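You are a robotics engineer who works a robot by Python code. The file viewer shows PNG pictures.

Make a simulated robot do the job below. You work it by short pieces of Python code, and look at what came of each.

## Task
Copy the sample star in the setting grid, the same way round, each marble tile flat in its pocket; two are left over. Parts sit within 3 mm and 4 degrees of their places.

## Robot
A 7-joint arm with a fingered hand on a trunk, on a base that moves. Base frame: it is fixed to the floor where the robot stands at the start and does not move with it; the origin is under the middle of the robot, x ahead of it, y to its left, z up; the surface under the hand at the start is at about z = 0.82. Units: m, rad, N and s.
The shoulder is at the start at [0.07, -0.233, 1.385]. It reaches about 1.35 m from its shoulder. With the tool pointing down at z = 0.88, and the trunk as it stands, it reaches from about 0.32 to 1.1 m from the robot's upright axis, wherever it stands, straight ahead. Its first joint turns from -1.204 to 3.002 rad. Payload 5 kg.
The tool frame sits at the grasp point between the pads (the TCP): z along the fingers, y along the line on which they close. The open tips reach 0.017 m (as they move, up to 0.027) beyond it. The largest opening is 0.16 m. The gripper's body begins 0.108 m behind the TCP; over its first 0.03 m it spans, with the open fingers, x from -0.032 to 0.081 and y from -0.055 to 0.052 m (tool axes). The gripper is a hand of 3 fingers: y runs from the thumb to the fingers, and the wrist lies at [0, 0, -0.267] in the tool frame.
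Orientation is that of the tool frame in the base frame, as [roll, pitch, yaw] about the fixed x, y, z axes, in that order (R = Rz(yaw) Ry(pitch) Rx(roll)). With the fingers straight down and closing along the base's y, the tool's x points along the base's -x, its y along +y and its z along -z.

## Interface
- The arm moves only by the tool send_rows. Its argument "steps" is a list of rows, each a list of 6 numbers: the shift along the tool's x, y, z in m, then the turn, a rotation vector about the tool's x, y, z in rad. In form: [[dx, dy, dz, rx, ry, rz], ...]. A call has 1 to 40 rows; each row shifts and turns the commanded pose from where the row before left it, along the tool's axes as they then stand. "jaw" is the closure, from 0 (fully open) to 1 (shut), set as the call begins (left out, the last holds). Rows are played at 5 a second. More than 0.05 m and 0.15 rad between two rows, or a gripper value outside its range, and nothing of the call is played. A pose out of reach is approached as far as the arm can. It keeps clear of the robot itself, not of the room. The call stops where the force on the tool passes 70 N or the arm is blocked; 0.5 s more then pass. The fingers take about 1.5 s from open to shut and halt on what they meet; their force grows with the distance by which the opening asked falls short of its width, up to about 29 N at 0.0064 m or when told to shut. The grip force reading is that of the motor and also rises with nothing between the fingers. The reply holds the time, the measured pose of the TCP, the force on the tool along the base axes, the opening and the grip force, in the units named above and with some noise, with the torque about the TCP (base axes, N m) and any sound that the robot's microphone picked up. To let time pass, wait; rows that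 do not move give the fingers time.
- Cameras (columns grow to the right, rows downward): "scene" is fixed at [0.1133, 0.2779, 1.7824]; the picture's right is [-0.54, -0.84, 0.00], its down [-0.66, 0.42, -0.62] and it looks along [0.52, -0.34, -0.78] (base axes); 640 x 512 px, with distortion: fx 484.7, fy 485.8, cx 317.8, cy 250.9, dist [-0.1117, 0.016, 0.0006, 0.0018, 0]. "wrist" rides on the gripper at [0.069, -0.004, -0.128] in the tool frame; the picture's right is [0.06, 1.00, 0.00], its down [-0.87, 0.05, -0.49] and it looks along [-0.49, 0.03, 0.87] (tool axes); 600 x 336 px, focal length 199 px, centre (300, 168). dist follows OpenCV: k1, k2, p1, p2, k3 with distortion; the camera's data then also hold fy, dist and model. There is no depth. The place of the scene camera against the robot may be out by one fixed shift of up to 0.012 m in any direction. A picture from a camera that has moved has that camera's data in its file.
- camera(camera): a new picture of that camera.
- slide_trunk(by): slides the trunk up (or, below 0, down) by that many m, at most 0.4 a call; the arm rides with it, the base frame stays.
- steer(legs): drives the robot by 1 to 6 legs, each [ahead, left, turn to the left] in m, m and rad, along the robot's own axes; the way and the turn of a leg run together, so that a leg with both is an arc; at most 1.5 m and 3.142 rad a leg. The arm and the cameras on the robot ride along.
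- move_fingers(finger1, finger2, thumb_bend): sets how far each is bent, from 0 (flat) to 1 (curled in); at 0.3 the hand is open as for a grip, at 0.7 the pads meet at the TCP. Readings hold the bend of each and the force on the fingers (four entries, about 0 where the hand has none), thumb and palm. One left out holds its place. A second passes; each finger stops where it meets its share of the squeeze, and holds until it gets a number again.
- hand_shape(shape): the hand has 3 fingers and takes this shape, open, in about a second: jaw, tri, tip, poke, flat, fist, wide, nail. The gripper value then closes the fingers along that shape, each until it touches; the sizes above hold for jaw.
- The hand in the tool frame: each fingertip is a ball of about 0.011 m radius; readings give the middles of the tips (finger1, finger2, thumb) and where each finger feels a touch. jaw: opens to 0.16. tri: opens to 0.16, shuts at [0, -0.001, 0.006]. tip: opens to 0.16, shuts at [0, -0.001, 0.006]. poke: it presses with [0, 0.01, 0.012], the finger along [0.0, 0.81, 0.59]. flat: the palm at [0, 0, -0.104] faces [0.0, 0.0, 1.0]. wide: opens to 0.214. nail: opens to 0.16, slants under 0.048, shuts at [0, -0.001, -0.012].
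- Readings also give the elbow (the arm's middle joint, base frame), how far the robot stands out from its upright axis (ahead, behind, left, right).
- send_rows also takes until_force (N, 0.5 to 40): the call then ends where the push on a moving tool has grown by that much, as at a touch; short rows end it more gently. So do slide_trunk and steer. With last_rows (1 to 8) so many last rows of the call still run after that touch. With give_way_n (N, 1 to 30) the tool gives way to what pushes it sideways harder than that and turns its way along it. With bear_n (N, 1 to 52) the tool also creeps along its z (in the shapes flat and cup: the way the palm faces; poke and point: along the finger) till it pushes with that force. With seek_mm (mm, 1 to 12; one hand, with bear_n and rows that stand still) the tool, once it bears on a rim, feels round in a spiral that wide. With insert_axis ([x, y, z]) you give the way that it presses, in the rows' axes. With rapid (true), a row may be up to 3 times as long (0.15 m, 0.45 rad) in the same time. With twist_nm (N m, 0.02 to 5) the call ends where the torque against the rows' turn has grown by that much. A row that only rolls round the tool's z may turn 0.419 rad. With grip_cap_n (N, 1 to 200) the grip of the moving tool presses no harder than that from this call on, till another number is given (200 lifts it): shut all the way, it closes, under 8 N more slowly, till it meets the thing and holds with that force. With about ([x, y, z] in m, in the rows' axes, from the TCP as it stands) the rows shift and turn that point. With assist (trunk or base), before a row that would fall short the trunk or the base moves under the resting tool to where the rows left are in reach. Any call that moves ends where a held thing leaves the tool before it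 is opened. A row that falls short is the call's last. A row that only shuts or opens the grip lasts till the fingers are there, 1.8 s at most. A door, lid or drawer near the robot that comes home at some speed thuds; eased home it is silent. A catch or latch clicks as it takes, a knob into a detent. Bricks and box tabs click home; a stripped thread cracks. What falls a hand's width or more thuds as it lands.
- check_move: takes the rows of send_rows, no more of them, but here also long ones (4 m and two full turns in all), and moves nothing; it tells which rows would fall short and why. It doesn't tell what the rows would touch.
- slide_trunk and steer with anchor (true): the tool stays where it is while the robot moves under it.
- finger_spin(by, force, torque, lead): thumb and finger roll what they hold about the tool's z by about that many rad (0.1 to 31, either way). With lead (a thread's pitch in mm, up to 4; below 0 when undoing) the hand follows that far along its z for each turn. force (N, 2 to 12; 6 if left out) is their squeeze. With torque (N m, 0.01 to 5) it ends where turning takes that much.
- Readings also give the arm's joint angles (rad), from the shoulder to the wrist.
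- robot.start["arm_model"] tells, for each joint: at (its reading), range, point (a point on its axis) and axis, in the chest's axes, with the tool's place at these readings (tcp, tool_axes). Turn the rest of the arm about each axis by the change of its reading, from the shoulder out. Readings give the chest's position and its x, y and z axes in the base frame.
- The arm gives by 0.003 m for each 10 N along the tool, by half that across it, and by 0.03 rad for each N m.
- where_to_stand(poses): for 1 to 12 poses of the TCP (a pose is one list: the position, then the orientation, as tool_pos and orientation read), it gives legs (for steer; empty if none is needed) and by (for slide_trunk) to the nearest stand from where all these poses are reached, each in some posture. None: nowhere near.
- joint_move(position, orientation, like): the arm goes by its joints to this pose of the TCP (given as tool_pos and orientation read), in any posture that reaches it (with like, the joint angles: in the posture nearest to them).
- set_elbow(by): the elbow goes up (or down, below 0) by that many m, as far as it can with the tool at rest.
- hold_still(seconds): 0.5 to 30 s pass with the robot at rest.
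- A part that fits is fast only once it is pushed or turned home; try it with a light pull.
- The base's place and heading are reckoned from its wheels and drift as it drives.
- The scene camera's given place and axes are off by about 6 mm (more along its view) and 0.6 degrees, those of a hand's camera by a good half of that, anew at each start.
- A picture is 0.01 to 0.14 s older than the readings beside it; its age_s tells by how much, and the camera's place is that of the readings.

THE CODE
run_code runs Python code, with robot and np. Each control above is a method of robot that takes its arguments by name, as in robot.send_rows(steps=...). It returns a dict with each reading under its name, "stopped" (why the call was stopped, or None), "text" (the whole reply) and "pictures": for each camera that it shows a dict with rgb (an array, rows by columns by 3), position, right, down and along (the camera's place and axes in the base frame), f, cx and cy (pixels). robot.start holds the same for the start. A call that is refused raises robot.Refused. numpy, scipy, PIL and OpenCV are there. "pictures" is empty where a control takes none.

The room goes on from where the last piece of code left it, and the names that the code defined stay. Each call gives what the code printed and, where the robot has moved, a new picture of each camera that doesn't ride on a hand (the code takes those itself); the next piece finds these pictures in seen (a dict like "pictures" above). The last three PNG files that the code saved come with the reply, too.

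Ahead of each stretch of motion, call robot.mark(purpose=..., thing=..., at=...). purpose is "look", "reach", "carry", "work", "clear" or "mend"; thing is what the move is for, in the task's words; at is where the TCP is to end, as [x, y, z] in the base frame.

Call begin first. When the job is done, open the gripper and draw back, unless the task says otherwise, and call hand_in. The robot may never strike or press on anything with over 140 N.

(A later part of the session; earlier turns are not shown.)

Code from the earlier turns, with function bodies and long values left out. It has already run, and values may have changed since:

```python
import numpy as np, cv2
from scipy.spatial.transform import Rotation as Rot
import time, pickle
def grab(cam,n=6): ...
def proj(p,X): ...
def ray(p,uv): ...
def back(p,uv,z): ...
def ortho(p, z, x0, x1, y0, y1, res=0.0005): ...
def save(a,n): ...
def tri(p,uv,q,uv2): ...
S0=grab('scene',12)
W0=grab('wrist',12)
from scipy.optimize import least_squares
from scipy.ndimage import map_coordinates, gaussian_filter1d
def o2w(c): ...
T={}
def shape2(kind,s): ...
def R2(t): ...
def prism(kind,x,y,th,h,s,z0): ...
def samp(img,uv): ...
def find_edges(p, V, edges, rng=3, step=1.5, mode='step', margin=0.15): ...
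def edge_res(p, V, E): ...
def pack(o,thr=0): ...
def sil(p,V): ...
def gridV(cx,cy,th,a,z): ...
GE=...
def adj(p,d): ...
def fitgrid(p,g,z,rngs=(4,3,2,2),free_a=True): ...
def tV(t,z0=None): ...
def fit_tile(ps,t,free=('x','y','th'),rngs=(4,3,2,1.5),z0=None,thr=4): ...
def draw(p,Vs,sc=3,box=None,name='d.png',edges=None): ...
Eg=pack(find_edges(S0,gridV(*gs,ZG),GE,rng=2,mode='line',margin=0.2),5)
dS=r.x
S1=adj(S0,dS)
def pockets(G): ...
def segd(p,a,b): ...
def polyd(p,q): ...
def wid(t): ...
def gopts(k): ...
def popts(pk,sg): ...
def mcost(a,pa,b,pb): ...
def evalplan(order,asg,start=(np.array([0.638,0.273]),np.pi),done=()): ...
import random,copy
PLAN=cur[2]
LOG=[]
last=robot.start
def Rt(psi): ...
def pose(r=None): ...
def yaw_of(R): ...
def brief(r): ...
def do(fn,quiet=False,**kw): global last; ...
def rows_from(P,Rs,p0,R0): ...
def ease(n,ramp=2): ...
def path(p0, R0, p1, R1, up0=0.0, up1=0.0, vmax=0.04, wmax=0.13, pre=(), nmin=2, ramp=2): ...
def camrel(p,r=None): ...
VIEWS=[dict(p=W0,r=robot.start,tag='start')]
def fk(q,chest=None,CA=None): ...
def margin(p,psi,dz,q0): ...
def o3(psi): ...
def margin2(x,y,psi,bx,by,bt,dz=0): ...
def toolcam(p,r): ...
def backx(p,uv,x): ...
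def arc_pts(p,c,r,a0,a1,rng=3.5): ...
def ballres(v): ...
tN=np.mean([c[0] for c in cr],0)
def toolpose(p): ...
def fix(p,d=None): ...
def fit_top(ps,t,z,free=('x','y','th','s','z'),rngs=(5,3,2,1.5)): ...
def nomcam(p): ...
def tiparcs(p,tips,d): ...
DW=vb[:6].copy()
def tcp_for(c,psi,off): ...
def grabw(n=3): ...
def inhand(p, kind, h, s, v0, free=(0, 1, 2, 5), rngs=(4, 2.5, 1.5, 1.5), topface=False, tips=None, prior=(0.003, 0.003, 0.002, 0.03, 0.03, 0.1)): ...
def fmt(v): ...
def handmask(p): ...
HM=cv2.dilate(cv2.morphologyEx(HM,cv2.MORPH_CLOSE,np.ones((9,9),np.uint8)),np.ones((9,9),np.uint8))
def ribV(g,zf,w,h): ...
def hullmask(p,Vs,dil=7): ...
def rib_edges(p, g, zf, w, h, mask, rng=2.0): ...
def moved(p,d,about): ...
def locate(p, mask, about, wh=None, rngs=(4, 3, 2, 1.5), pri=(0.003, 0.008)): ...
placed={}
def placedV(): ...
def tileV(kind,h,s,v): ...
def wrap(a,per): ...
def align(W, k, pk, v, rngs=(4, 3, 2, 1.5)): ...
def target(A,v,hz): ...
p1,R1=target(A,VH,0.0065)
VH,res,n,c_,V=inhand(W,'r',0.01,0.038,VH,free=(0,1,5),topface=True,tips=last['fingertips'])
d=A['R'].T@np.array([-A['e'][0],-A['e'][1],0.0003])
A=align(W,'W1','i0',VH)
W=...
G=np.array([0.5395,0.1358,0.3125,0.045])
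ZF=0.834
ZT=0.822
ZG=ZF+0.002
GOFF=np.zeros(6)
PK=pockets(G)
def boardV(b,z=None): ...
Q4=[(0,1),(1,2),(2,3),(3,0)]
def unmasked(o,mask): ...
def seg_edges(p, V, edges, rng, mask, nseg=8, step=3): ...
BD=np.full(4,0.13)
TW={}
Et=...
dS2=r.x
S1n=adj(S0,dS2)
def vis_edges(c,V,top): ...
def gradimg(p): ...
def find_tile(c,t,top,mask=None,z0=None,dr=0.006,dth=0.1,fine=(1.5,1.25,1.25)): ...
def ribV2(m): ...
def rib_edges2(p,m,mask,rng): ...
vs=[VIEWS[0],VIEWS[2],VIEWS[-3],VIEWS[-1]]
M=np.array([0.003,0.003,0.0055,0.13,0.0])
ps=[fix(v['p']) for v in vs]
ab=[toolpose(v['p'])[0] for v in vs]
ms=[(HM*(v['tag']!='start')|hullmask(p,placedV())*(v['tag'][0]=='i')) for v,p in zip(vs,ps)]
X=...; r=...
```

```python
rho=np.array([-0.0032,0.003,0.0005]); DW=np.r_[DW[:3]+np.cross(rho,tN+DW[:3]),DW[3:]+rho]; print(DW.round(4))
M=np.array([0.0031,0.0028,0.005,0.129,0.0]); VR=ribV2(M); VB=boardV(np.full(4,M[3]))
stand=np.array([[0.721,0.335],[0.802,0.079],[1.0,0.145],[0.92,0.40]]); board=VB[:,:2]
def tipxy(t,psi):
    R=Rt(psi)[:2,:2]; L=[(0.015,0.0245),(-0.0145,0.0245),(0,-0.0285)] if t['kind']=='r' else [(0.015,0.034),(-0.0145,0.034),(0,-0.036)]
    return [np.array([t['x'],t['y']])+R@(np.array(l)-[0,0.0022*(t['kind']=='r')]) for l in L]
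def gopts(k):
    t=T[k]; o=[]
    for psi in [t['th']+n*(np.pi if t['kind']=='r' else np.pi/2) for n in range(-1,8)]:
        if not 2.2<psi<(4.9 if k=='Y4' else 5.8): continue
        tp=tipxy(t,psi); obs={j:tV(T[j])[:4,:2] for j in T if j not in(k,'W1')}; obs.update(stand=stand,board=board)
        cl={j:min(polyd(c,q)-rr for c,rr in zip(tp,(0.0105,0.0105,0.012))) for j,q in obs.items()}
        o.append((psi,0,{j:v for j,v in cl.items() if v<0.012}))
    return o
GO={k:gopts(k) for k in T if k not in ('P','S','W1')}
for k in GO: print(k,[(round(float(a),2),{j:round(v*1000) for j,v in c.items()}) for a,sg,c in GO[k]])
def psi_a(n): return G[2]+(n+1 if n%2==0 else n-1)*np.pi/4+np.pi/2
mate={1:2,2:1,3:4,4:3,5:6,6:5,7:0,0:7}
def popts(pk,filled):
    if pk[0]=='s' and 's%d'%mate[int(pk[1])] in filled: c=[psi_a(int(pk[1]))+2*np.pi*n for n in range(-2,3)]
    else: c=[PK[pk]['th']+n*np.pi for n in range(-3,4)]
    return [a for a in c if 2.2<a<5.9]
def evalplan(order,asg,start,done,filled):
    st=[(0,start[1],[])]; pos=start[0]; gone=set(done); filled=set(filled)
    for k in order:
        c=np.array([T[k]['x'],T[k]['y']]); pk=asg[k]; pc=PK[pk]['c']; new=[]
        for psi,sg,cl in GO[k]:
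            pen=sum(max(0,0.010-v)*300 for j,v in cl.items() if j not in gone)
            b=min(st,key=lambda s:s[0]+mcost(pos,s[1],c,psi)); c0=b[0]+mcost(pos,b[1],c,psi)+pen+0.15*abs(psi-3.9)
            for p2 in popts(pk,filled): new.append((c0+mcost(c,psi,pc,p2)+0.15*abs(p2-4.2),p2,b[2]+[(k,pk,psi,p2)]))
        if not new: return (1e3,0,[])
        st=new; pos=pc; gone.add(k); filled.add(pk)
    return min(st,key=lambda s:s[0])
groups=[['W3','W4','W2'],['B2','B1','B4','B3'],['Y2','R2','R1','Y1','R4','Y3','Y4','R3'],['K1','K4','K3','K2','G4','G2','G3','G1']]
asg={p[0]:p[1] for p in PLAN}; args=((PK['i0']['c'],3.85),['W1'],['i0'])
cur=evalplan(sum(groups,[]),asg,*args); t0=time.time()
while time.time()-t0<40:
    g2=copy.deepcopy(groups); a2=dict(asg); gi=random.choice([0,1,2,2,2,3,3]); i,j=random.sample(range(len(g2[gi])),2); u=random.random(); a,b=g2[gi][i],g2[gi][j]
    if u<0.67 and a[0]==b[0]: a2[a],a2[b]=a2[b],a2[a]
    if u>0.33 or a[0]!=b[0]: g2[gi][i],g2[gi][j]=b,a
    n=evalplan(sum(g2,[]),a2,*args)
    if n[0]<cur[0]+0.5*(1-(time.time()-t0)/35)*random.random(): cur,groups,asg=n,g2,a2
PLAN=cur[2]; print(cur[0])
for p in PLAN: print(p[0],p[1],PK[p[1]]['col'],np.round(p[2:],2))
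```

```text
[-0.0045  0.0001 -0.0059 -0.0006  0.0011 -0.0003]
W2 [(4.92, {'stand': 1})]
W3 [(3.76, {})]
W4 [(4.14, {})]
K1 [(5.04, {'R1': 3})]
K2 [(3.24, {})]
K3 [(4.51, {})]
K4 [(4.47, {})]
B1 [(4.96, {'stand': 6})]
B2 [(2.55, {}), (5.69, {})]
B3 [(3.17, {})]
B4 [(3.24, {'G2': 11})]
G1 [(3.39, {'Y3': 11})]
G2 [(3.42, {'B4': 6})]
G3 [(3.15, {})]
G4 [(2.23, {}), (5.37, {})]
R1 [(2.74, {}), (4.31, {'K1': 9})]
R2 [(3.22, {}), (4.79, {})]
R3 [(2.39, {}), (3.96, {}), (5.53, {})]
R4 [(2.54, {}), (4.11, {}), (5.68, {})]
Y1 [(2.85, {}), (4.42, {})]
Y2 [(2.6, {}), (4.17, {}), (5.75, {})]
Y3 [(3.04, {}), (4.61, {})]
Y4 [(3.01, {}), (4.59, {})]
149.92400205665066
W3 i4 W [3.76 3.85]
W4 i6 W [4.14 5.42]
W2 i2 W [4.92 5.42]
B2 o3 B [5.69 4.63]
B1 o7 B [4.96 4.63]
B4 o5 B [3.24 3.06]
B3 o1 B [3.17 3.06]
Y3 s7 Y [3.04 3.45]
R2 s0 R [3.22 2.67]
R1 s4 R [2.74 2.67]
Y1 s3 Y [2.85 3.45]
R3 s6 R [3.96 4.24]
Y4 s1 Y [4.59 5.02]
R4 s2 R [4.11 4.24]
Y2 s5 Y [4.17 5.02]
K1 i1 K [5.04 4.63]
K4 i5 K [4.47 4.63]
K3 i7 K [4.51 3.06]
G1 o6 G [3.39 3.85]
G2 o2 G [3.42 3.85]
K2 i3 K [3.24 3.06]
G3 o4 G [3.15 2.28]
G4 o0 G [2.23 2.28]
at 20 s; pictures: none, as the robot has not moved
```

```python
def sweep(p0,R0,p1,R1,z0,z1,bulge=0.025,vmax=0.042,wmax=0.135,v0=0.005,v1=0.004):
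    # straight up to z0, one arc, straight down from z1; the turn runs during the arc
    a=np.r_[p0[:2],max(z0,p0[2])]; d=np.r_[p1[:2],max(z1,p1[2])]; top=max(a[2],d[2])+bulge
    u=np.linspace(0,1,600)[:,None]; b=np.r_[a[:2],top]; c=np.r_[d[:2],top]; h=(d-a)*[1,1,0]; L=np.linalg.norm(h); h=h/L*min(0.03,L/2)
    K=np.array([a,b,b+h,c-h,c,d]); from math import comb
    C=sum(comb(5,i)*u**i*(1-u)**(5-i)*K[i] for i in range(6))
    C=np.vstack([np.linspace(p0,a,40),C,np.linspace(d,p1,40)])
    f=np.clip(((C-a)@(h/np.linalg.norm(h)))/L,0,1); dpsi=yaw_of(R1)-yaw_of(R0)
    ds=np.linalg.norm(np.diff(C,axis=0),axis=1); s=np.r_[0,np.cumsum(ds)]
    v=np.minimum(vmax,np.minimum(v0+0.8*s,v1+0.6*(s[-1]-s)))[1:]
    tt=np.r_[0,np.cumsum(np.maximum(ds/v,np.abs(np.diff(f))*abs(dpsi)/wmax))]+np.arange(len(s))*1e-9
    n=int(np.ceil(tt[-1])); Rz=lambda a:Rot.from_euler('z',a).as_matrix(); rest=Rot.from_matrix(R1@(Rz(dpsi)@R0).T).as_rotvec(); P=[];Rs=[]
    for x in np.arange(1,n+1)/n*tt[-1]:
        P.append(np.array([np.interp(x,tt,C[:,i]) for i in range(3)])); g=np.interp(x,tt,f); Rs.append(Rot.from_rotvec(rest*g).as_matrix()@Rz(dpsi*g)@R0)
    return rows_from(P,Rs,p0,R0)
def fingermask(tips,pad=2.5):
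    c=adj(nomcam(W),DW); m=np.zeros((336,600),np.uint8)
    for X,rad,sg in zip(np.array(tips),(0.0105,0.0105,0.012),(1,1,-1)):
        for s in np.linspace(0,1,12):
            for Y,rr in ((X+s*np.array([0,sg*0.017,-0.018]),rad+0.004*s),(X+np.array([0,sg*0.017,-0.018])+s*np.array([0,sg*0.022,-0.034]),rad+0.005)):
                u=proj(c,Y); cv2.circle(m,(int(round(u[0])),int(round(u[1]))),int(round(rr/((Y-c['position'])@c['along'])*199+pad)),1,-1)
    return m
PT={}   # placed tiles as measured
def placedV(): return [prism(PK[k]['kind'],*PK[k]['c'],PK[k]['th'],T[t]['h'],T[t]['s'],ZF) for k,t in placed.items()]
def locate(p,mask,about,rngs=(4,2.5,1.5,1.5),pri=(0.002,0.004),tiles=False):
    x=np.zeros(6); pv=placedV(); mr=mask|hullmask(p,pv,7); mb=mr|hullmask(p,[tV(T[k]) for k in T if k not in placed.values() and k!=CUR],7)
    for rng in rngs:
        q=moved(p,x,about); Es=[(VR,rib_edges2(q,M,mr,rng),1.0),(VB,pack(seg_edges(q,VB,Q4,rng,mb),8),1.0)]
        if tiles:
            for i,V in enumerate(pv):
                if ((V-q['position'])@q['along']).min()<0.03: continue
                mo=mask|hullmask(q,[U for U in pv if U[0,2]>V[0,2]+0.005],5)
                ed=[e for e in Q4 if e in [tuple(s) for s in sil(q,V)] or e[::-1] in [tuple(s) for s in sil(q,V)]]
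                Es.append((V,pack(unmasked(find_edges(q,V,ed,rng=rng+0.5,step=4),mo),12),0.5))
        Es=[e for e in Es if len(e[1][0])]
        if not Es: return p,x,9,[0]
        def f(y):
            q=moved(p,y,about); return np.concatenate([edge_res(q,V,E)*w for V,E,w in Es]+[y[:3]/pri[0]*0.6,y[3:]/pri[1]*0.6])
        r=least_squares(f,x,loss='soft_l1',f_scale=0.4,x_scale=[.001]*3+[.005]*3); x=r.x
    n=[len(e[1][0]) for e in Es]
    return moved(p,x,about),x,np.median(abs(r.fun)),n[:2]+[sum(n[2:])]
def align(W,k,pk,v,tiles=False):
    t=T[k]; P,R=toolpose(W); Vw=tileV(t['kind'],t['h'],t['s'],v)@R.T+P; c=Vw[4:].mean(0); Wf=fix(W)
    mask=(HMs if t['kind']=='s' else HM)|hullmask(Wf,[Vw])
    q,x,res,n=locate(Wf,mask,c,tiles=tiles)
    c1=c+x[:3]; d=Vw[0]-Vw[2] if t['kind']=='r' else Vw[0]-Vw[1]
    eth=wrap(np.arctan2(d[1],d[0])+x[5]-PK[pk]['th'],np.pi if t['kind']=='r' else np.pi/2)
    e=np.r_[c1[:2]-PK[pk]['c'],c1[2]-ZF]
    print('  tile-pocket mm',(e*1000).round(2),'deg %.2f'%np.degrees(eth),'| vis-cam',(x[:3]*1000).round(1),'vis-read',((P+x[:3]-pose()[0])*1000).round(1),x[3:].round(4),'res %.2f'%res,n)
    return dict(e=e,eth=eth,q=q,x=x,P=P,R=R,n=n,res=res,c=c,Vw=Vw+x[:3],mask=mask)
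HMs=HM|np.roll(HM*(np.arange(600)<300),-10,1).astype(np.uint8)|np.roll(HM*(np.arange(600)>=300),10,1).astype(np.uint8)
OFF={'r':(0.0004,0.0021),'s':(0.0003,-0.0003)}; JAW={'r':0.80,'s':0.70}
def zgrip(t): return 0.8388 if t['h']<0.015 else 0.8475
def near_yaw(th,psi,per): return psi+wrap(th-psi,per)
def short(r): 
    p,R=pose(r); print('  t %.1f p %s psi %.3f F %s w %.4f g %.1f ff %s %s'%(r['clock'],p,yaw_of(R),r.get('mean force',r['contact_force']),r['width'],r['grasp_force'],[r['finger forces'][i] for i in(0,1,4)],(r['stopped'] or '')[:60]))
def send(rows,**kw):
    r=do('send_rows',quiet=True,steps=rows,**kw); short(r)
    for w in ('sound','heard','short','thud'):
        for l in r['text'].split('\n'):
            if w in l: print('  !!',l)
    return r
NAME={'W':'white','B':'blue','K':'black','G':'green','R':'red','Y':'yellow'}
def name(k): return NAME[k[0]]+' marble tile'
def here(): return toolpose(W)
def reach(k,psi):
    global W,CUR
    CUR=k; t=T[k]; per=np.pi if t['kind']=='r' else np.pi/2; psi=near_yaw(t['th'],psi,per); xy=tcp_for([t['x'],t['y']],psi,OFF[t['kind']])
    robot.mark(purpose='reach',thing=name(k),at=[float(xy[0]),float(xy[1]),zgrip(t)])
    p0,R0=here(); zc=0.88 if any(T[j]['h']>0.015 for j in placed.values()) else 0.872
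    rows=sweep(p0,R0,np.r_[xy,zgrip(t)+(0.022 if t['h']<0.015 else 0.018)],Rt(psi),zc,0.872)
    c=robot.check_move(steps=rows+[[0,0,0.023,0,0,0]])['text']
    assert c.startswith('every row'),c
    r=send(rows); assert not r['stopped']
    W=grabw(); return look(k)
def look(k):
    t=T[k]; u=find_tile(fix(W),t,k[0] in 'WY',mask=fingermask(last['fingertips']))
    print('  seen',k,'d mm',np.round([(u[a]-t[a])*1000 for a in 'xy'],1),'deg %.1f res %.2f n %d'%(np.degrees(u['th']-t['th']),u['res'],u['n']),'cam-read',((here()[0]-pose()[0])*1000).round(1))
    T[k]=u; PICS.append(draw(fix(W),[tV(u)],sc=4,box=(235,75,375,205),name=None)); return u
def grip(k):
    global W,VH
    t=T[k]; p0,R0=here(); psi=near_yaw(t['th'],yaw_of(R0),np.pi if t['kind']=='r' else np.pi/2); xy=tcp_for([t['x'],t['y']],psi,OFF[t['kind']]); kw={}
    if abs(last['width']-(0.164*(1-JAW[t['kind']])))>0.006: kw['jaw']=JAW[t['kind']]
    if t['h']<0.015:
        rows=path(p0,R0,np.r_[xy,0.8425],Rt(psi),0,0.008,vmax=0.005,ramp=1)+[[0,0,0.0012,0,0,0]]*5
        send(rows,until_force=2.0,**kw)
    else: r=send(path(p0,R0,np.r_[xy,zgrip(t)],Rt(psi),0,0.008,vmax=0.007,ramp=1),**kw)
    r=send([[0]*6],jaw=1.0,grip_cap_n=8 if t['h']<0.015 else 10)
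    W=grabw(); P,R=here()
    zb=(P[2]+pose()[0][2])/2-ZT
    VH=held(k,np.r_[OFF[t['kind']],zb-t['h'],0,0,0],coarse=True)
    return r
FLIP=np.diag([1.,-1,-1])
def held(k,v,coarse=False):
    # pose of the held tile in the tool frame, its height kept
    t=T[k]; c=adj(nomcam(W),DW)
    for a in('position','right','down','along'): c[a]=FLIP@c[a]
    u=find_tile(c,dict(t,x=v[0],y=-v[1],th=-v[5]),k[0] in 'WY',mask=fingermask(last['fingertips']),z0=-v[2]-t['h'],dr=0.003 if coarse else 0.0012,dth=0.075 if coarse else 0.025)
    o=np.array([u['x'],-u['y'],v[2],0,0,-u['th']]); print('  held',fmt(o),'res %.2f n %d'%(u['res'],u['n']))
    PICS.append(draw(c,[tV(u,-v[2]-t['h'])],sc=4,box=(235,75,375,205),name=None)); return o
def hrel(t): return 0.0068 if t['h']<0.015 else 0.002
def carry(k,pk,psi):
    global W,VH,A
    t=T[k]; psi=near_yaw(PK[pk]['th']+VH[5],psi,np.pi); zb=VH[2]+t['h']; xy=tcp_for(PK[pk]['c'],psi,VH[:2])
    robot.mark(purpose='carry',thing=name(k),at=[float(xy[0]),float(xy[1]),float(ZF+zb+hrel(t))])
    p0,R0=here(); tall=any(T[j]['h']>0.015 for j in placed.values())
    rows=sweep(p0,R0,np.r_[xy,ZF+zb+(0.0145 if pk[0]!='s' or not tall else 0.023)],Rt(psi),ZT+zb+0.024,ZF+zb+(0.026 if tall else 0.016),v0=0.004)
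    c=robot.check_move(steps=rows+[[0,0,0.02,0,0,0]])['text']
    assert c.startswith('every row'),c
    r=send(rows); assert not r['stopped'] and r['grasp_force']>4
    W=grabw(); VH=held(k,VH); A=align(W,k,pk,VH,tiles=len(placed)>11)
def lower(k,pk,hz=None):
    global W,A
    t=T[k]; hz=hrel(t) if hz is None else hz; R1=Rt(yaw_of(A['R'])-A['eth']); p1=A['c']-A['e']+[0,0,hz]-R1@(VH[:3]+[0,0,t['h']])
    dz=A['P'][2]-p1[2]
    r=send(path(A['P'],A['R'],p1,R1,0,0.6*max(dz,0),vmax=0.005,ramp=1,nmin=2))
    W=grabw(); A=align(W,k,pk,VH,tiles=len(placed)>11)
def across(k,pk):
    # largest shift of the tile towards any of its pocket's walls, with its turn
    th=PK[pk]['th']; ns=[th+np.pi/2+s*np.pi/8 for s in(1,-1)] if T[k]['kind']=='r' else [th,th+np.pi/2]
    return max(abs(A['e'][:2]@[np.cos(a),np.sin(a)]) for a in ns)+abs(A['eth'])*(0.032 if T[k]['kind']=='r' else 0.02)
def release(k,pk):
    global W
    robot.mark(purpose='clear',thing=name(k),at=[float(x) for x in pose()[0]])
    send([[0]*6],jaw=JAW[T[k]['kind']]); placed[pk]=k; W=grabw(); return check(k,pk)
def check(k,pk):
    t=T[k]; q,x,res,n=locate(fix(W),HMs if t['kind']=='s' else HM,np.r_[PK[pk]['c'],ZF],tiles=len(placed)>11)
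    u=find_tile(q,dict(t,x=PK[pk]['c'][0],y=PK[pk]['c'][1],th=PK[pk]['th']),True,mask=fingermask(last['fingertips']),z0=ZF,dr=0.0024,dth=0.05); PT[pk]=u
    e=Rt(yaw_of(here()[1]))[:2,:2].T@(np.array([u['x'],u['y']])-PK[pk]['c'])
    print('  SET',k,pk,'off (tool x,y) mm',(e*1000).round(2),'deg %.2f res %.2f'%(np.degrees(u['th']-PK[pk]['th']),u['res']))
    PICS.append(draw(q,[placedV()[list(placed).index(pk)][:4]],sc=4,box=(235,75,375,205),name=None)); return e,u
PICS=[]
def show(n=4):
    global PICS
    P=PICS[-12:]; P=P+[P[0]*0]*(-len(P)%n); save(np.vstack([np.hstack(P[i:i+n]) for i in range(0,len(P),n)]),'steps.png'); PICS=[]
CUR='W1'; check('W1','i0'); show(1)
k,pk,pa,pb=PLAN[0]; t=T[k]
rows=sweep(*here(),np.array([t['x'],t['y'],0.861]),Rt(pa),0.872,0.872); print(np.round(rows,3))
```

```text
SET W1 i0 off (tool x,y) mm [-0.8   0.38] deg 0.77 res 0.26
[[-0.     0.    -0.008  0.     0.     0.   ]
 [ 0.002 -0.003 -0.016  0.     0.     0.001]
 [ 0.021 -0.027 -0.009  0.     0.001  0.007]
 [ 0.025 -0.033 -0.003  0.     0.001  0.009]
 [ 0.025 -0.033 -0.002  0.     0.001  0.009]
 [ 0.025 -0.033 -0.001  0.     0.001  0.009]
 [ 0.024 -0.034 -0.     0.     0.001  0.009]
 [ 0.024 -0.034  0.     0.     0.001  0.009]
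 [ 0.024 -0.034  0.001  0.     0.001  0.009]
 [ 0.023 -0.034  0.001  0.     0.001  0.009]
 [ 0.023 -0.034  0.003  0.     0.001  0.009]
 [ 0.017 -0.026  0.005  0.     0.001  0.007]
 [ 0.007 -0.011  0.01   0.     0.     0.003]
 [ 0.    -0.     0.01   0.     0.     0.   ]
 [-0.    -0.     0.005  0.     0.     0.   ]]
at 20 s; pictures: steps.png
```

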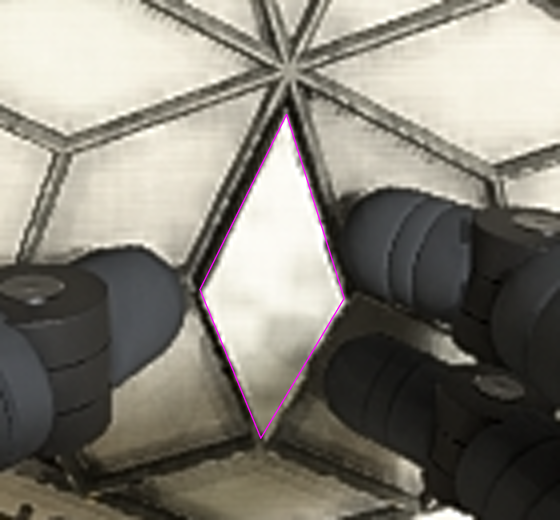

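```python
k,pk,pa,pb=PLAN[0]
reach(k,pa); show(1); print(last['joint angles'],last['width'])
```

```text
t 24.0 p [ 0.5939 -0.2518  0.8594] psi 3.759 F [-0.2, 0.3, 1.0] w 0.0294 g 0.1 ff [0.1, 0.0, 0.0] 
  seen W3 d mm [1.6 1.6] deg 0.6 res 0.25 n 135 cam-read [ 0.  -1.4  2.1]
[1.691, 0.974, -2.154, 2.187, -1.133, -0.22, 0.656] 0.0294
at 24 s; pictures: scene, steps.png
```

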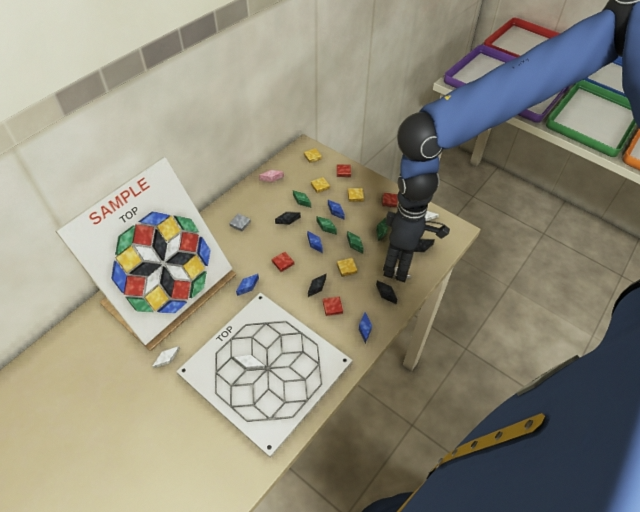

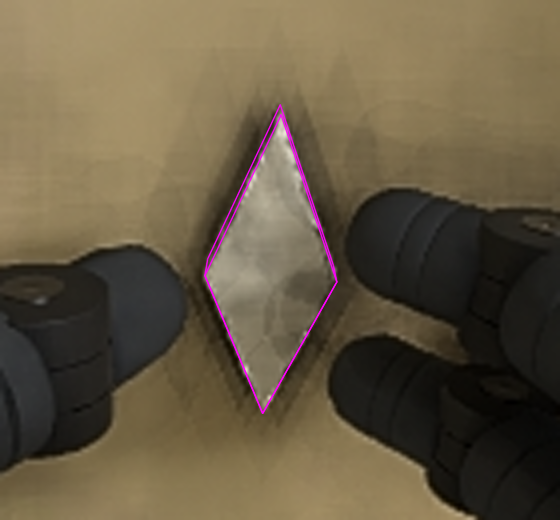

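```python
r=grip(k); print(r['fingertips'],r.get('touch'),here()[0])
if r['grasp_force']>5 and abs(VH[0])<0.003 and abs(VH[5])<0.08:
    carry(k,pk,pb)
show(3)
```

```text
t 26.5 p [ 0.596  -0.2503  0.839 ] psi 3.767 F [0.6, -0.1, 0.0] w 0.0296 g 0.2 ff [0.1, 0.0, 0.0] stopped in row 10: the force on the tool changed by as much 
  t 27.8 p [ 0.596  -0.2503  0.8391] psi 3.767 F [-0.01, -0.12, 0.24] w 0.0216 g 5.8 ff [1.4, 2.2, 3.4] 
  held xyz [0.63 2.5  7.08] rot [ 0.    0.   -0.52] res 0.16 n 102
[[0.0148, 0.0201, 0.0062], [-0.0147, 0.0194, 0.0059], [-0.0006, -0.0218, 0.0047]] [[0.0105, 0.0116, 0.0071], [-0.0115, 0.0119, 0.0074], [0.0008, -0.0115, 0.0072]] [ 0.59603528 -0.2510251   0.83906314]
  t 31.8 p [0.5094 0.108  0.8665] psi 3.832 F [0.0, 0.9, 0.2] w 0.0197 g 7.4 ff [2.9, 3.3, 5.9] 
  held xyz [0.96 2.45 7.08] rot [ 0.    0.   -0.57] res 0.20 n 104
  tile-pocket mm [-0.53  0.41 15.56] deg -0.13 | vis-cam [-0.1 -0.7 -0.1] vis-read [ 0.3 -0.1  0.1] [-0.0006  0.0027 -0.0001] res 0.09 [249, 56, 0]
at 32 s; pictures: scene, steps.png
```

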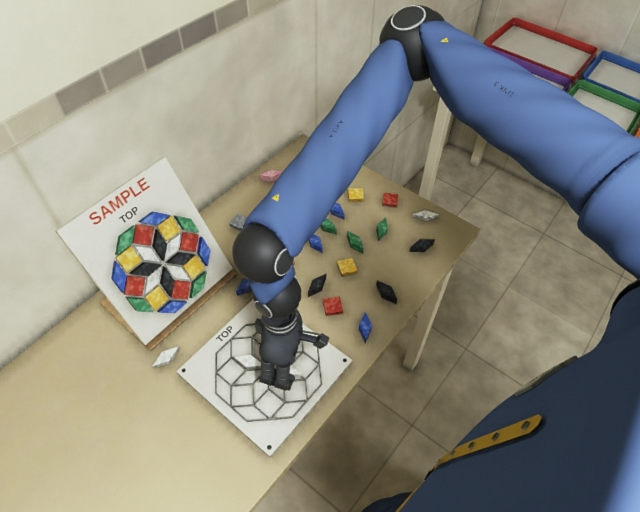

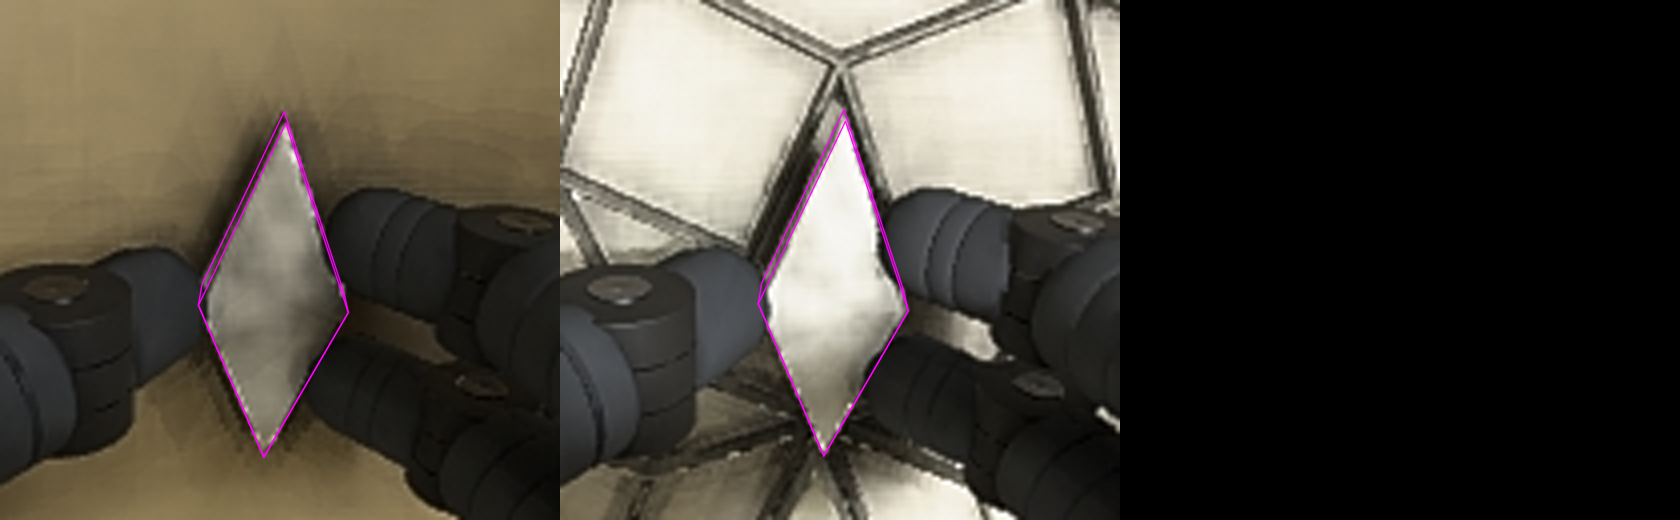

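```python
def setdown(k,pk,tol=0.0011):
    lower(k,pk)
    if across(k,pk)>tol or A['e'][2]>hrel(T[k])+0.002:
        print('  correct',across(k,pk)); lower(k,pk)
    if across(k,pk)>tol+0.0004: print('NOT ALIGNED'); return False
    e,u=release(k,pk)
    return abs(e[0])<0.002 and abs(e[1])<0.0014 and abs(u['th']-PK[pk]['th'])<0.04
print(setdown(k,pk)); show(1)
```

```text
t 32.6 p [0.5091 0.1083 0.8579] psi 3.841 F [-0.5, -0.5, 0.4] w 0.0197 g 8.0 ff [2.9, 3.3, 6.0] 
  tile-pocket mm [-0.82  0.13  6.85] deg 0.40 | vis-cam [-0.7 -0.   0.7] vis-read [ 0.3 -0.5  0. ] [-0.0002  0.0019  0.0007] res 0.10 [230, 57, 0]
  t 33.8 p [0.5093 0.1081 0.8579] psi 3.842 F [-0.01, -0.08, 0.21] w 0.0310 g 0.0 ff [0.0, 0.0, 0.1] 
  SET W3 i4 off (tool x,y) mm [-0.37  0.14] deg -0.87 res 0.22
True
at 34 s; pictures: scene, steps.png
```

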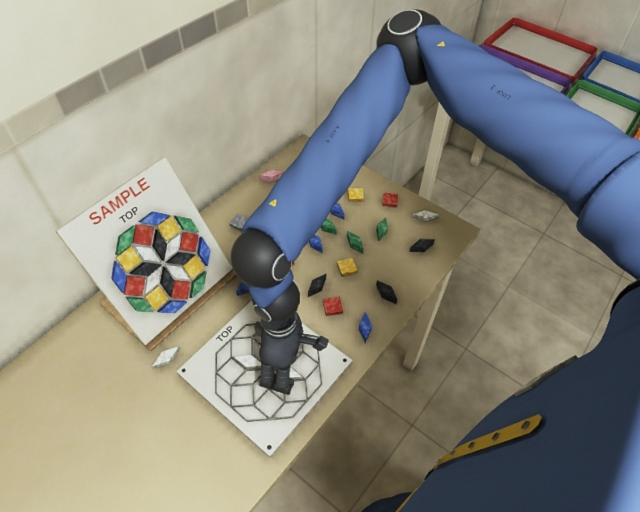

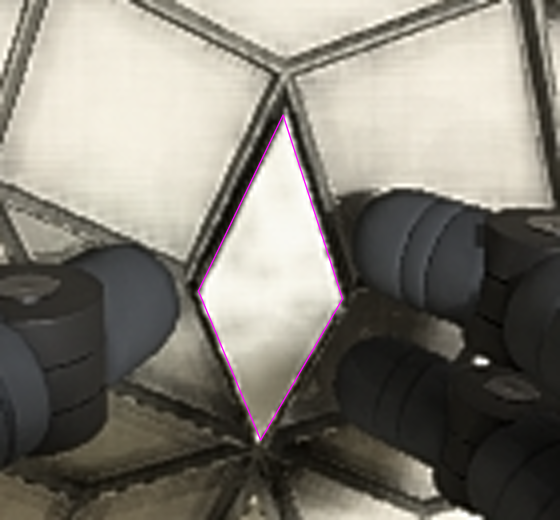

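```python
def ok_seen(u,t0): return np.hypot(u['x']-t0['x'],u['y']-t0['y'])<0.0058 and abs(u['th']-t0['th'])<0.08 and u['res']<0.45
def ok_held(k,r): 
    o=OFF[T[k]['kind']]; return r['grasp_force']>4.5 and abs(VH[0]-o[0])<0.0028 and abs(VH[1]-o[1])<0.002 and abs(VH[5])<0.06
def cycle(i):
    k,pk,pa,pb=PLAN[i]; print(k,pk); t0=dict(T[k]); u=reach(k,pa)
    if not ok_seen(u,t0): print('CHECK seen'); return False
    r=grip(k)
    if not ok_held(k,r): print('CHECK held'); return False
    v=VH.copy(); carry(k,pk,pb)
    if abs(VH-v)[:2].max()>0.0012 or np.linalg.norm(A['x'][:3])>0.004: print('CHECK carry'); return False
    return setdown(k,pk)
print(cycle(1)); show(4)
```

```text
W4 i6
  t 38.7 p [ 0.6996 -0.4343  0.8596] psi 4.133 F [0.1, -0.4, -0.1] w 0.0313 g 0.1 ff [0.0, 0.0, 0.0] 
  seen W4 d mm [0.1 1.6] deg -0.9 res 0.20 n 126 cam-read [ 0.6 -0.3 -0.3]
  t 41.3 p [ 0.7008 -0.4321  0.8387] psi 4.123 F [-0.2, 0.1, -0.5] w 0.0314 g 0.1 ff [0.1, 0.0, 0.0] stopped in row 10: the force on the tool changed by as much 
  t 42.4 p [ 0.7005 -0.4321  0.8388] psi 4.123 F [-0.15, 0.15, 0.15] w 0.0193 g 7.8 ff [2.2, 3.7, 6.1] 
  held xyz [-0.75  2.81  7.19] rot [0.   0.   0.46] res 0.21 n 90
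  t 47.2 p [0.5689 0.1051 0.8642] psi 5.422 F [0.0, 0.5, -0.5] w 0.0192 g 8.0 ff [2.8, 4.0, 6.6] 
  held xyz [-0.52  3.05  7.19] rot [ 0.    0.   -0.14] res 0.15 n 86
  tile-pocket mm [-0.9  -1.28 12.97] deg 0.42 | vis-cam [ 0.1  0.3 -0.1] vis-read [-0.8 -0.7 -0. ] [ 0.003   0.0056 -0.0001] res 0.19 [184, 64, 0]
  t 47.9 p [0.5704 0.1057 0.858 ] psi 5.413 F [-0.3, 0.3, 0.4] w 0.0194 g 8.0 ff [3.0, 4.2, 8.2] 
  tile-pocket mm [ 0.11 -0.16  6.6 ] deg -0.03 | vis-cam [-0.3 -0.4 -0.5] vis-read [-1.1 -0.1 -0.2] [ 0.003   0.0033 -0.0008] res 0.16 [180, 70, 0]
  t 49.2 p [0.5705 0.1056 0.858 ] psi 5.413 F [-0.46, -0.24, 1.53] w 0.0322 g 0.1 ff [0.0, 0.1, 1.2] 
  SET W4 i6 off (tool x,y) mm [-0.41 -0.46] deg -0.95 res 0.20
True
at 49 s; pictures: scene
```

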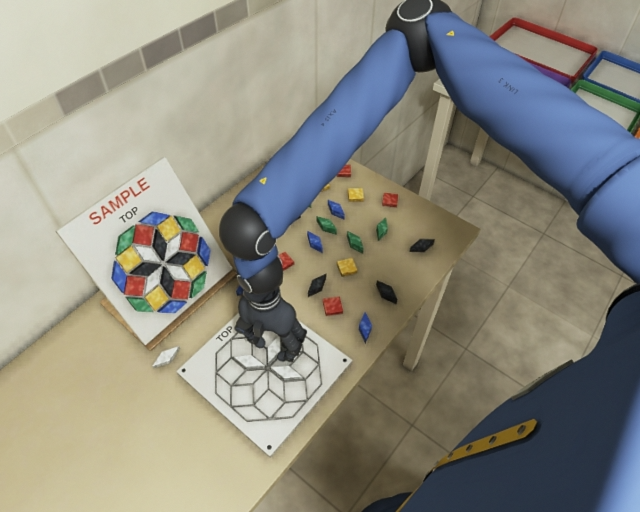

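```python
ims=[]
for p in (S1n,fix(W0),fix([v for v in VIEWS if v['tag']=='i0 hover'][0]['p']),fix(VIEWS[3]['p'])):
    o=np.clip(ortho(p,ZT,0.62,0.78,0.23,0.39,0.0002),0,255).astype(np.uint8).copy()
    f=lambda q:(int((0.39-q[1])/0.0002),int((0.78-q[0])/0.0002))
    for c,rr in zip(tipxy(T['W2'],4.92),(0.0105,0.0105,0.012)): cv2.circle(o,f(c),int(rr/0.0002),(255,0,255),1)
    for q in (tV(T['W2'])[:4],VB,stand):
        for i,j in Q4: cv2.line(o,f(q[i]),f(q[j]),(0,0,255),1)
    ims.append(o)
save(np.vstack([np.hstack(ims[:2]),np.hstack(ims[2:])]),'gap.png')
```

```text
at 49 s; pictures: gap.png
```

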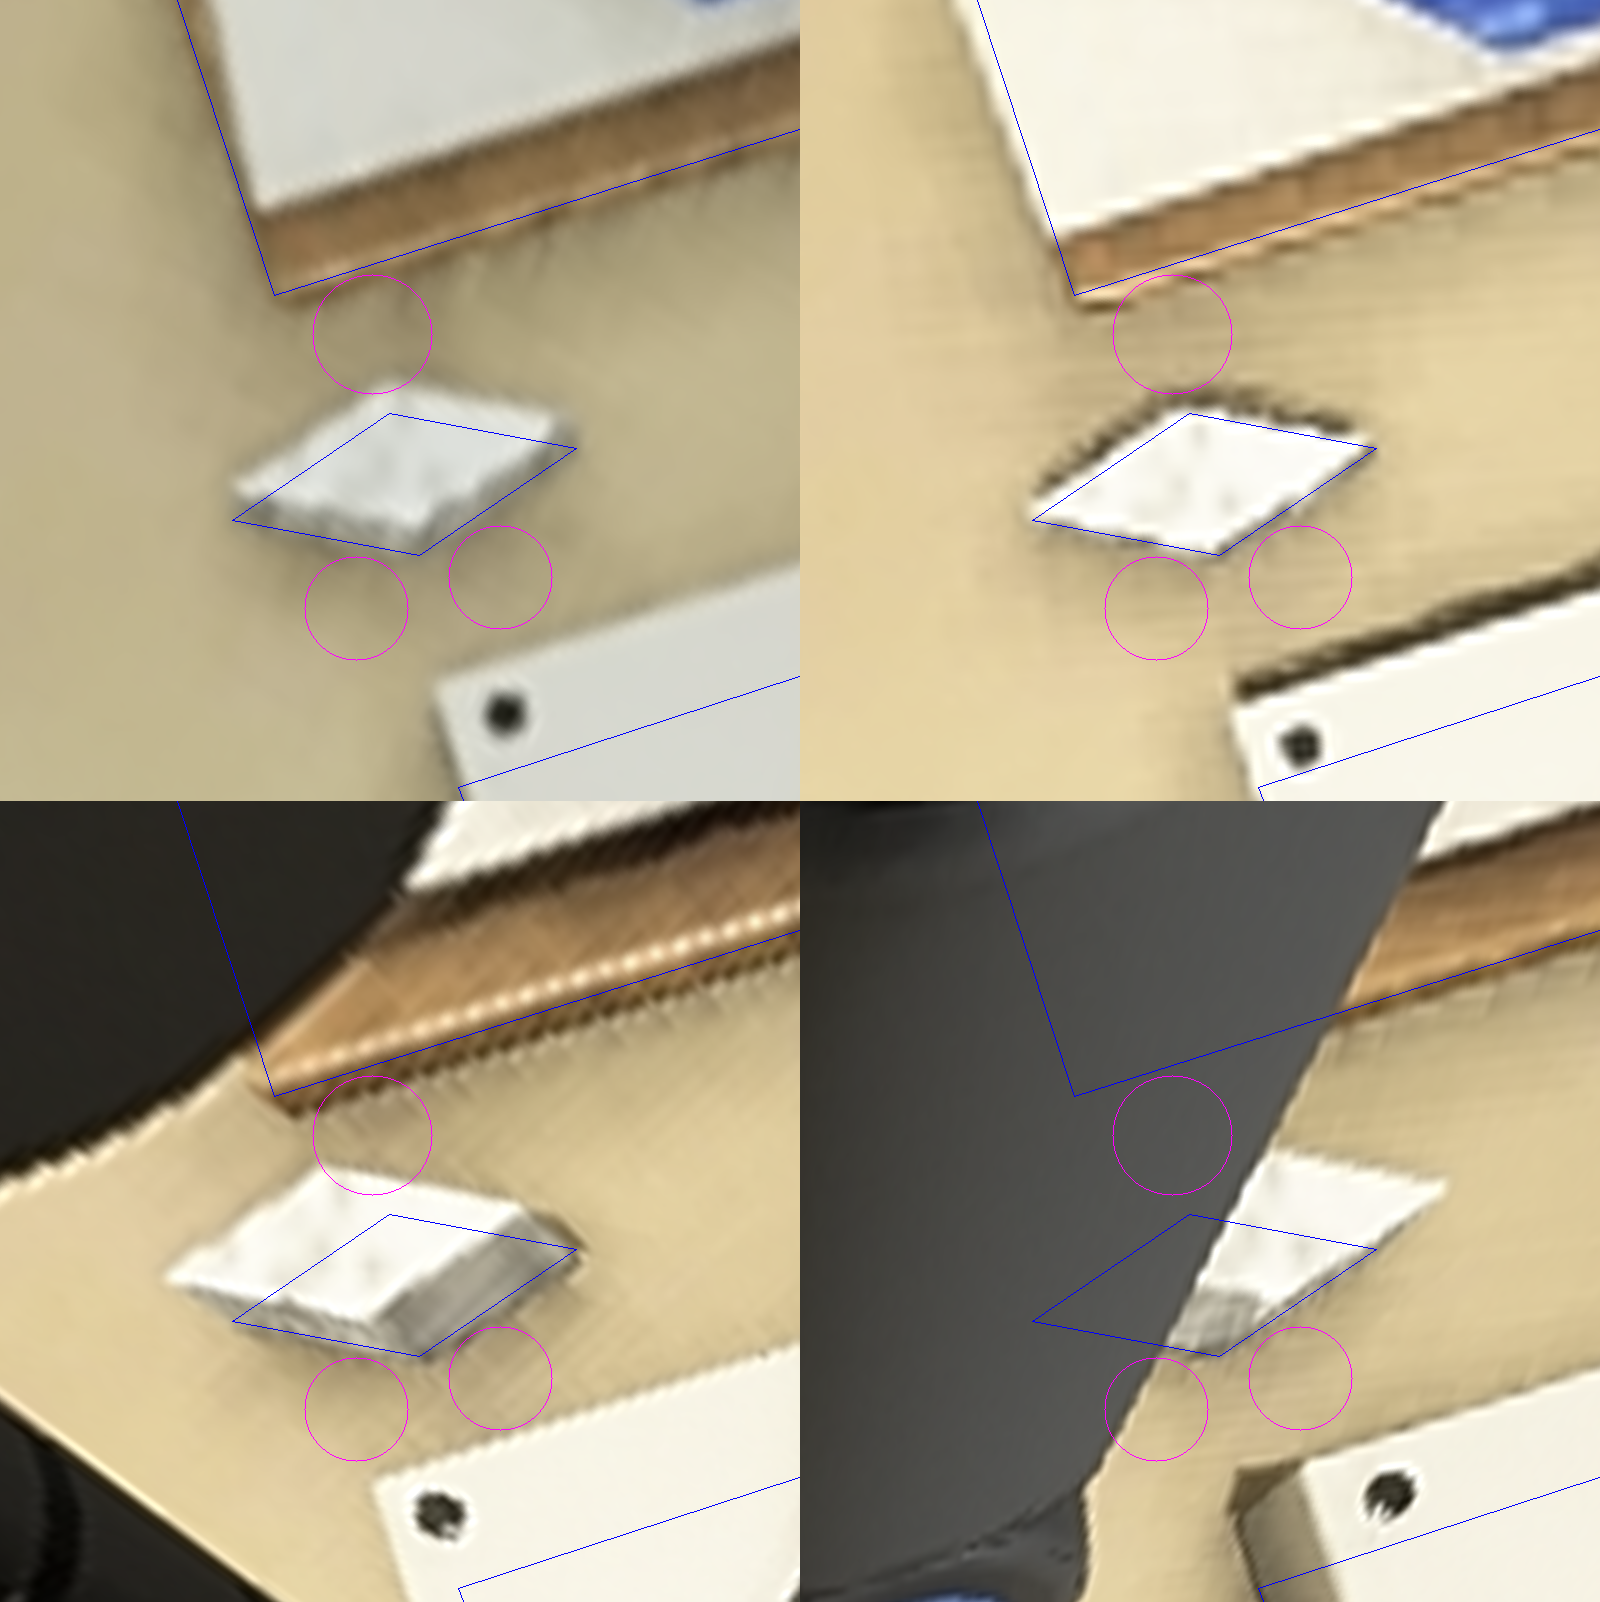

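View /workdir/runs/start0/steps.png

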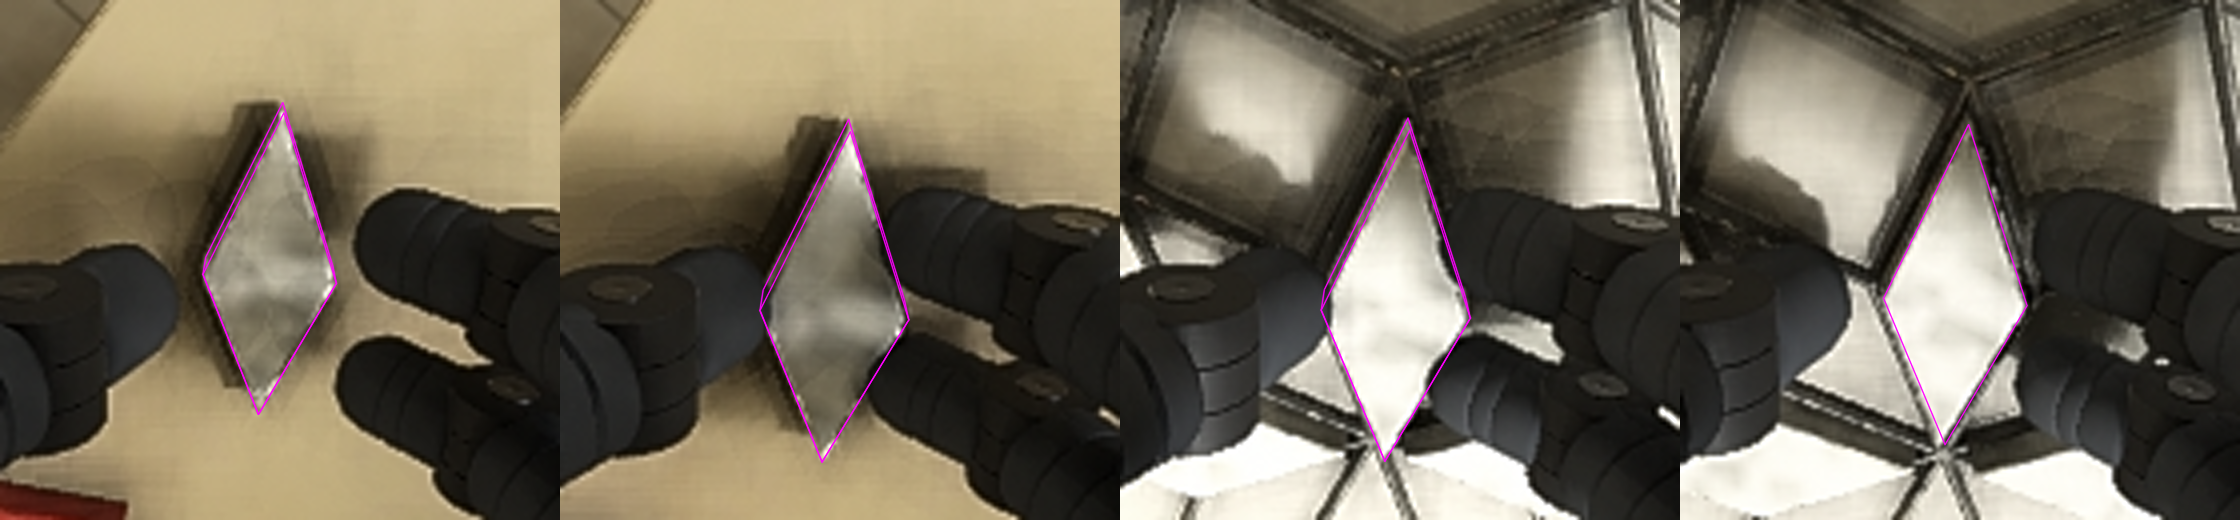

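```python
def show(n=3):
    global PICS
    P=[cv2.resize(x,None,fx=0.75,fy=0.75,interpolation=cv2.INTER_AREA) for x in PICS[-12:]]; P=P+[P[0]*0]*(-len(P)%n); save(np.vstack([np.hstack(P[i:i+n]) for i in range(0,len(P),n)]),'steps%d.png'%len(LOG)); PICS=[]
for nm,q,m in [('scene',S1n,np.zeros((512,640),np.uint8)),('start',moved(ps[0],X[0],ab[0]),ms[0]) ,('i0',moved(ps[2],X[2],ab[2]),ms[2]),('now',A['q'],A['mask'])]:
    b=np.array([0.143,0.129,0.129,0.129]); b0=b.copy()
    for rng in (4,2,1.5):
        E=pack(seg_edges(q,boardV(b),Q4,rng,m),8); b=least_squares(lambda v:np.r_[edge_res(q,boardV(v),E),(v-b0)/0.01],b,loss='soft_l1',f_scale=0.3,x_scale=0.001).x
    print(nm,b.round(4),np.bincount(E[0],minlength=4))
print(last['fingertips'])
k,pk,pa,pb=PLAN[2]; OFF0=dict(OFF); OFF['r']=(0.0004,-0.0003)
u=reach(k,pa); print(last['fingertips'],last['width'])
o=np.clip(ortho(fix(W),ZT,0.62,0.78,0.21,0.39,0.0002),0,255).astype(np.uint8).copy()
f=lambda q:(int((0.39-q[1])/0.0002),int((0.78-q[0])/0.0002)); P,R=here()
for c,rr in zip(np.array(last['fingertips'])@R.T+P,(0.0105,0.0105,0.012)): cv2.circle(o,f(c),int(rr/0.0002),(255,0,255),1)
for q in (tV(T['W2'])[:4],stand):
    for i,j in Q4: cv2.line(o,f(q[i]),f(q[j]),(0,0,255),1)
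save(o,'gap.png'); draw(fix(W),[tV(u)],sc=2.5,name='a.png');
```

```text
scene [0.1441 0.1251 0.1295 0.1296] [26 26 30 30]
start [0.1441 0.129  0.1296 0.1292] [27 32  0 23]
i0 [0.1437 0.129  0.1289 0.1288] [ 5 43  0 52]
now [0.1435 0.129  0.129  0.1291] [43 57  0  0]
[[0.0155, 0.0266, 0.0066], [-0.0146, 0.0264, 0.0078], [0.0, -0.0284, 0.0048]]
  t 51.8 p [0.6829 0.3094 0.8595] psi 4.923 F [0.7, 0.3, -0.2] w 0.0318 g 0.1 ff [0.1, 0.0, 0.0] 
  seen W2 d mm [-0.3  0.7] deg -0.5 res 0.26 n 131 cam-read [ 0.7  0.4 -0.7]
[[0.0155, 0.0266, 0.0066], [-0.0146, 0.0264, 0.0078], [0.0, -0.0284, 0.0048]] 0.0318
at 52 s; pictures: scene, gap.png, a.png
```

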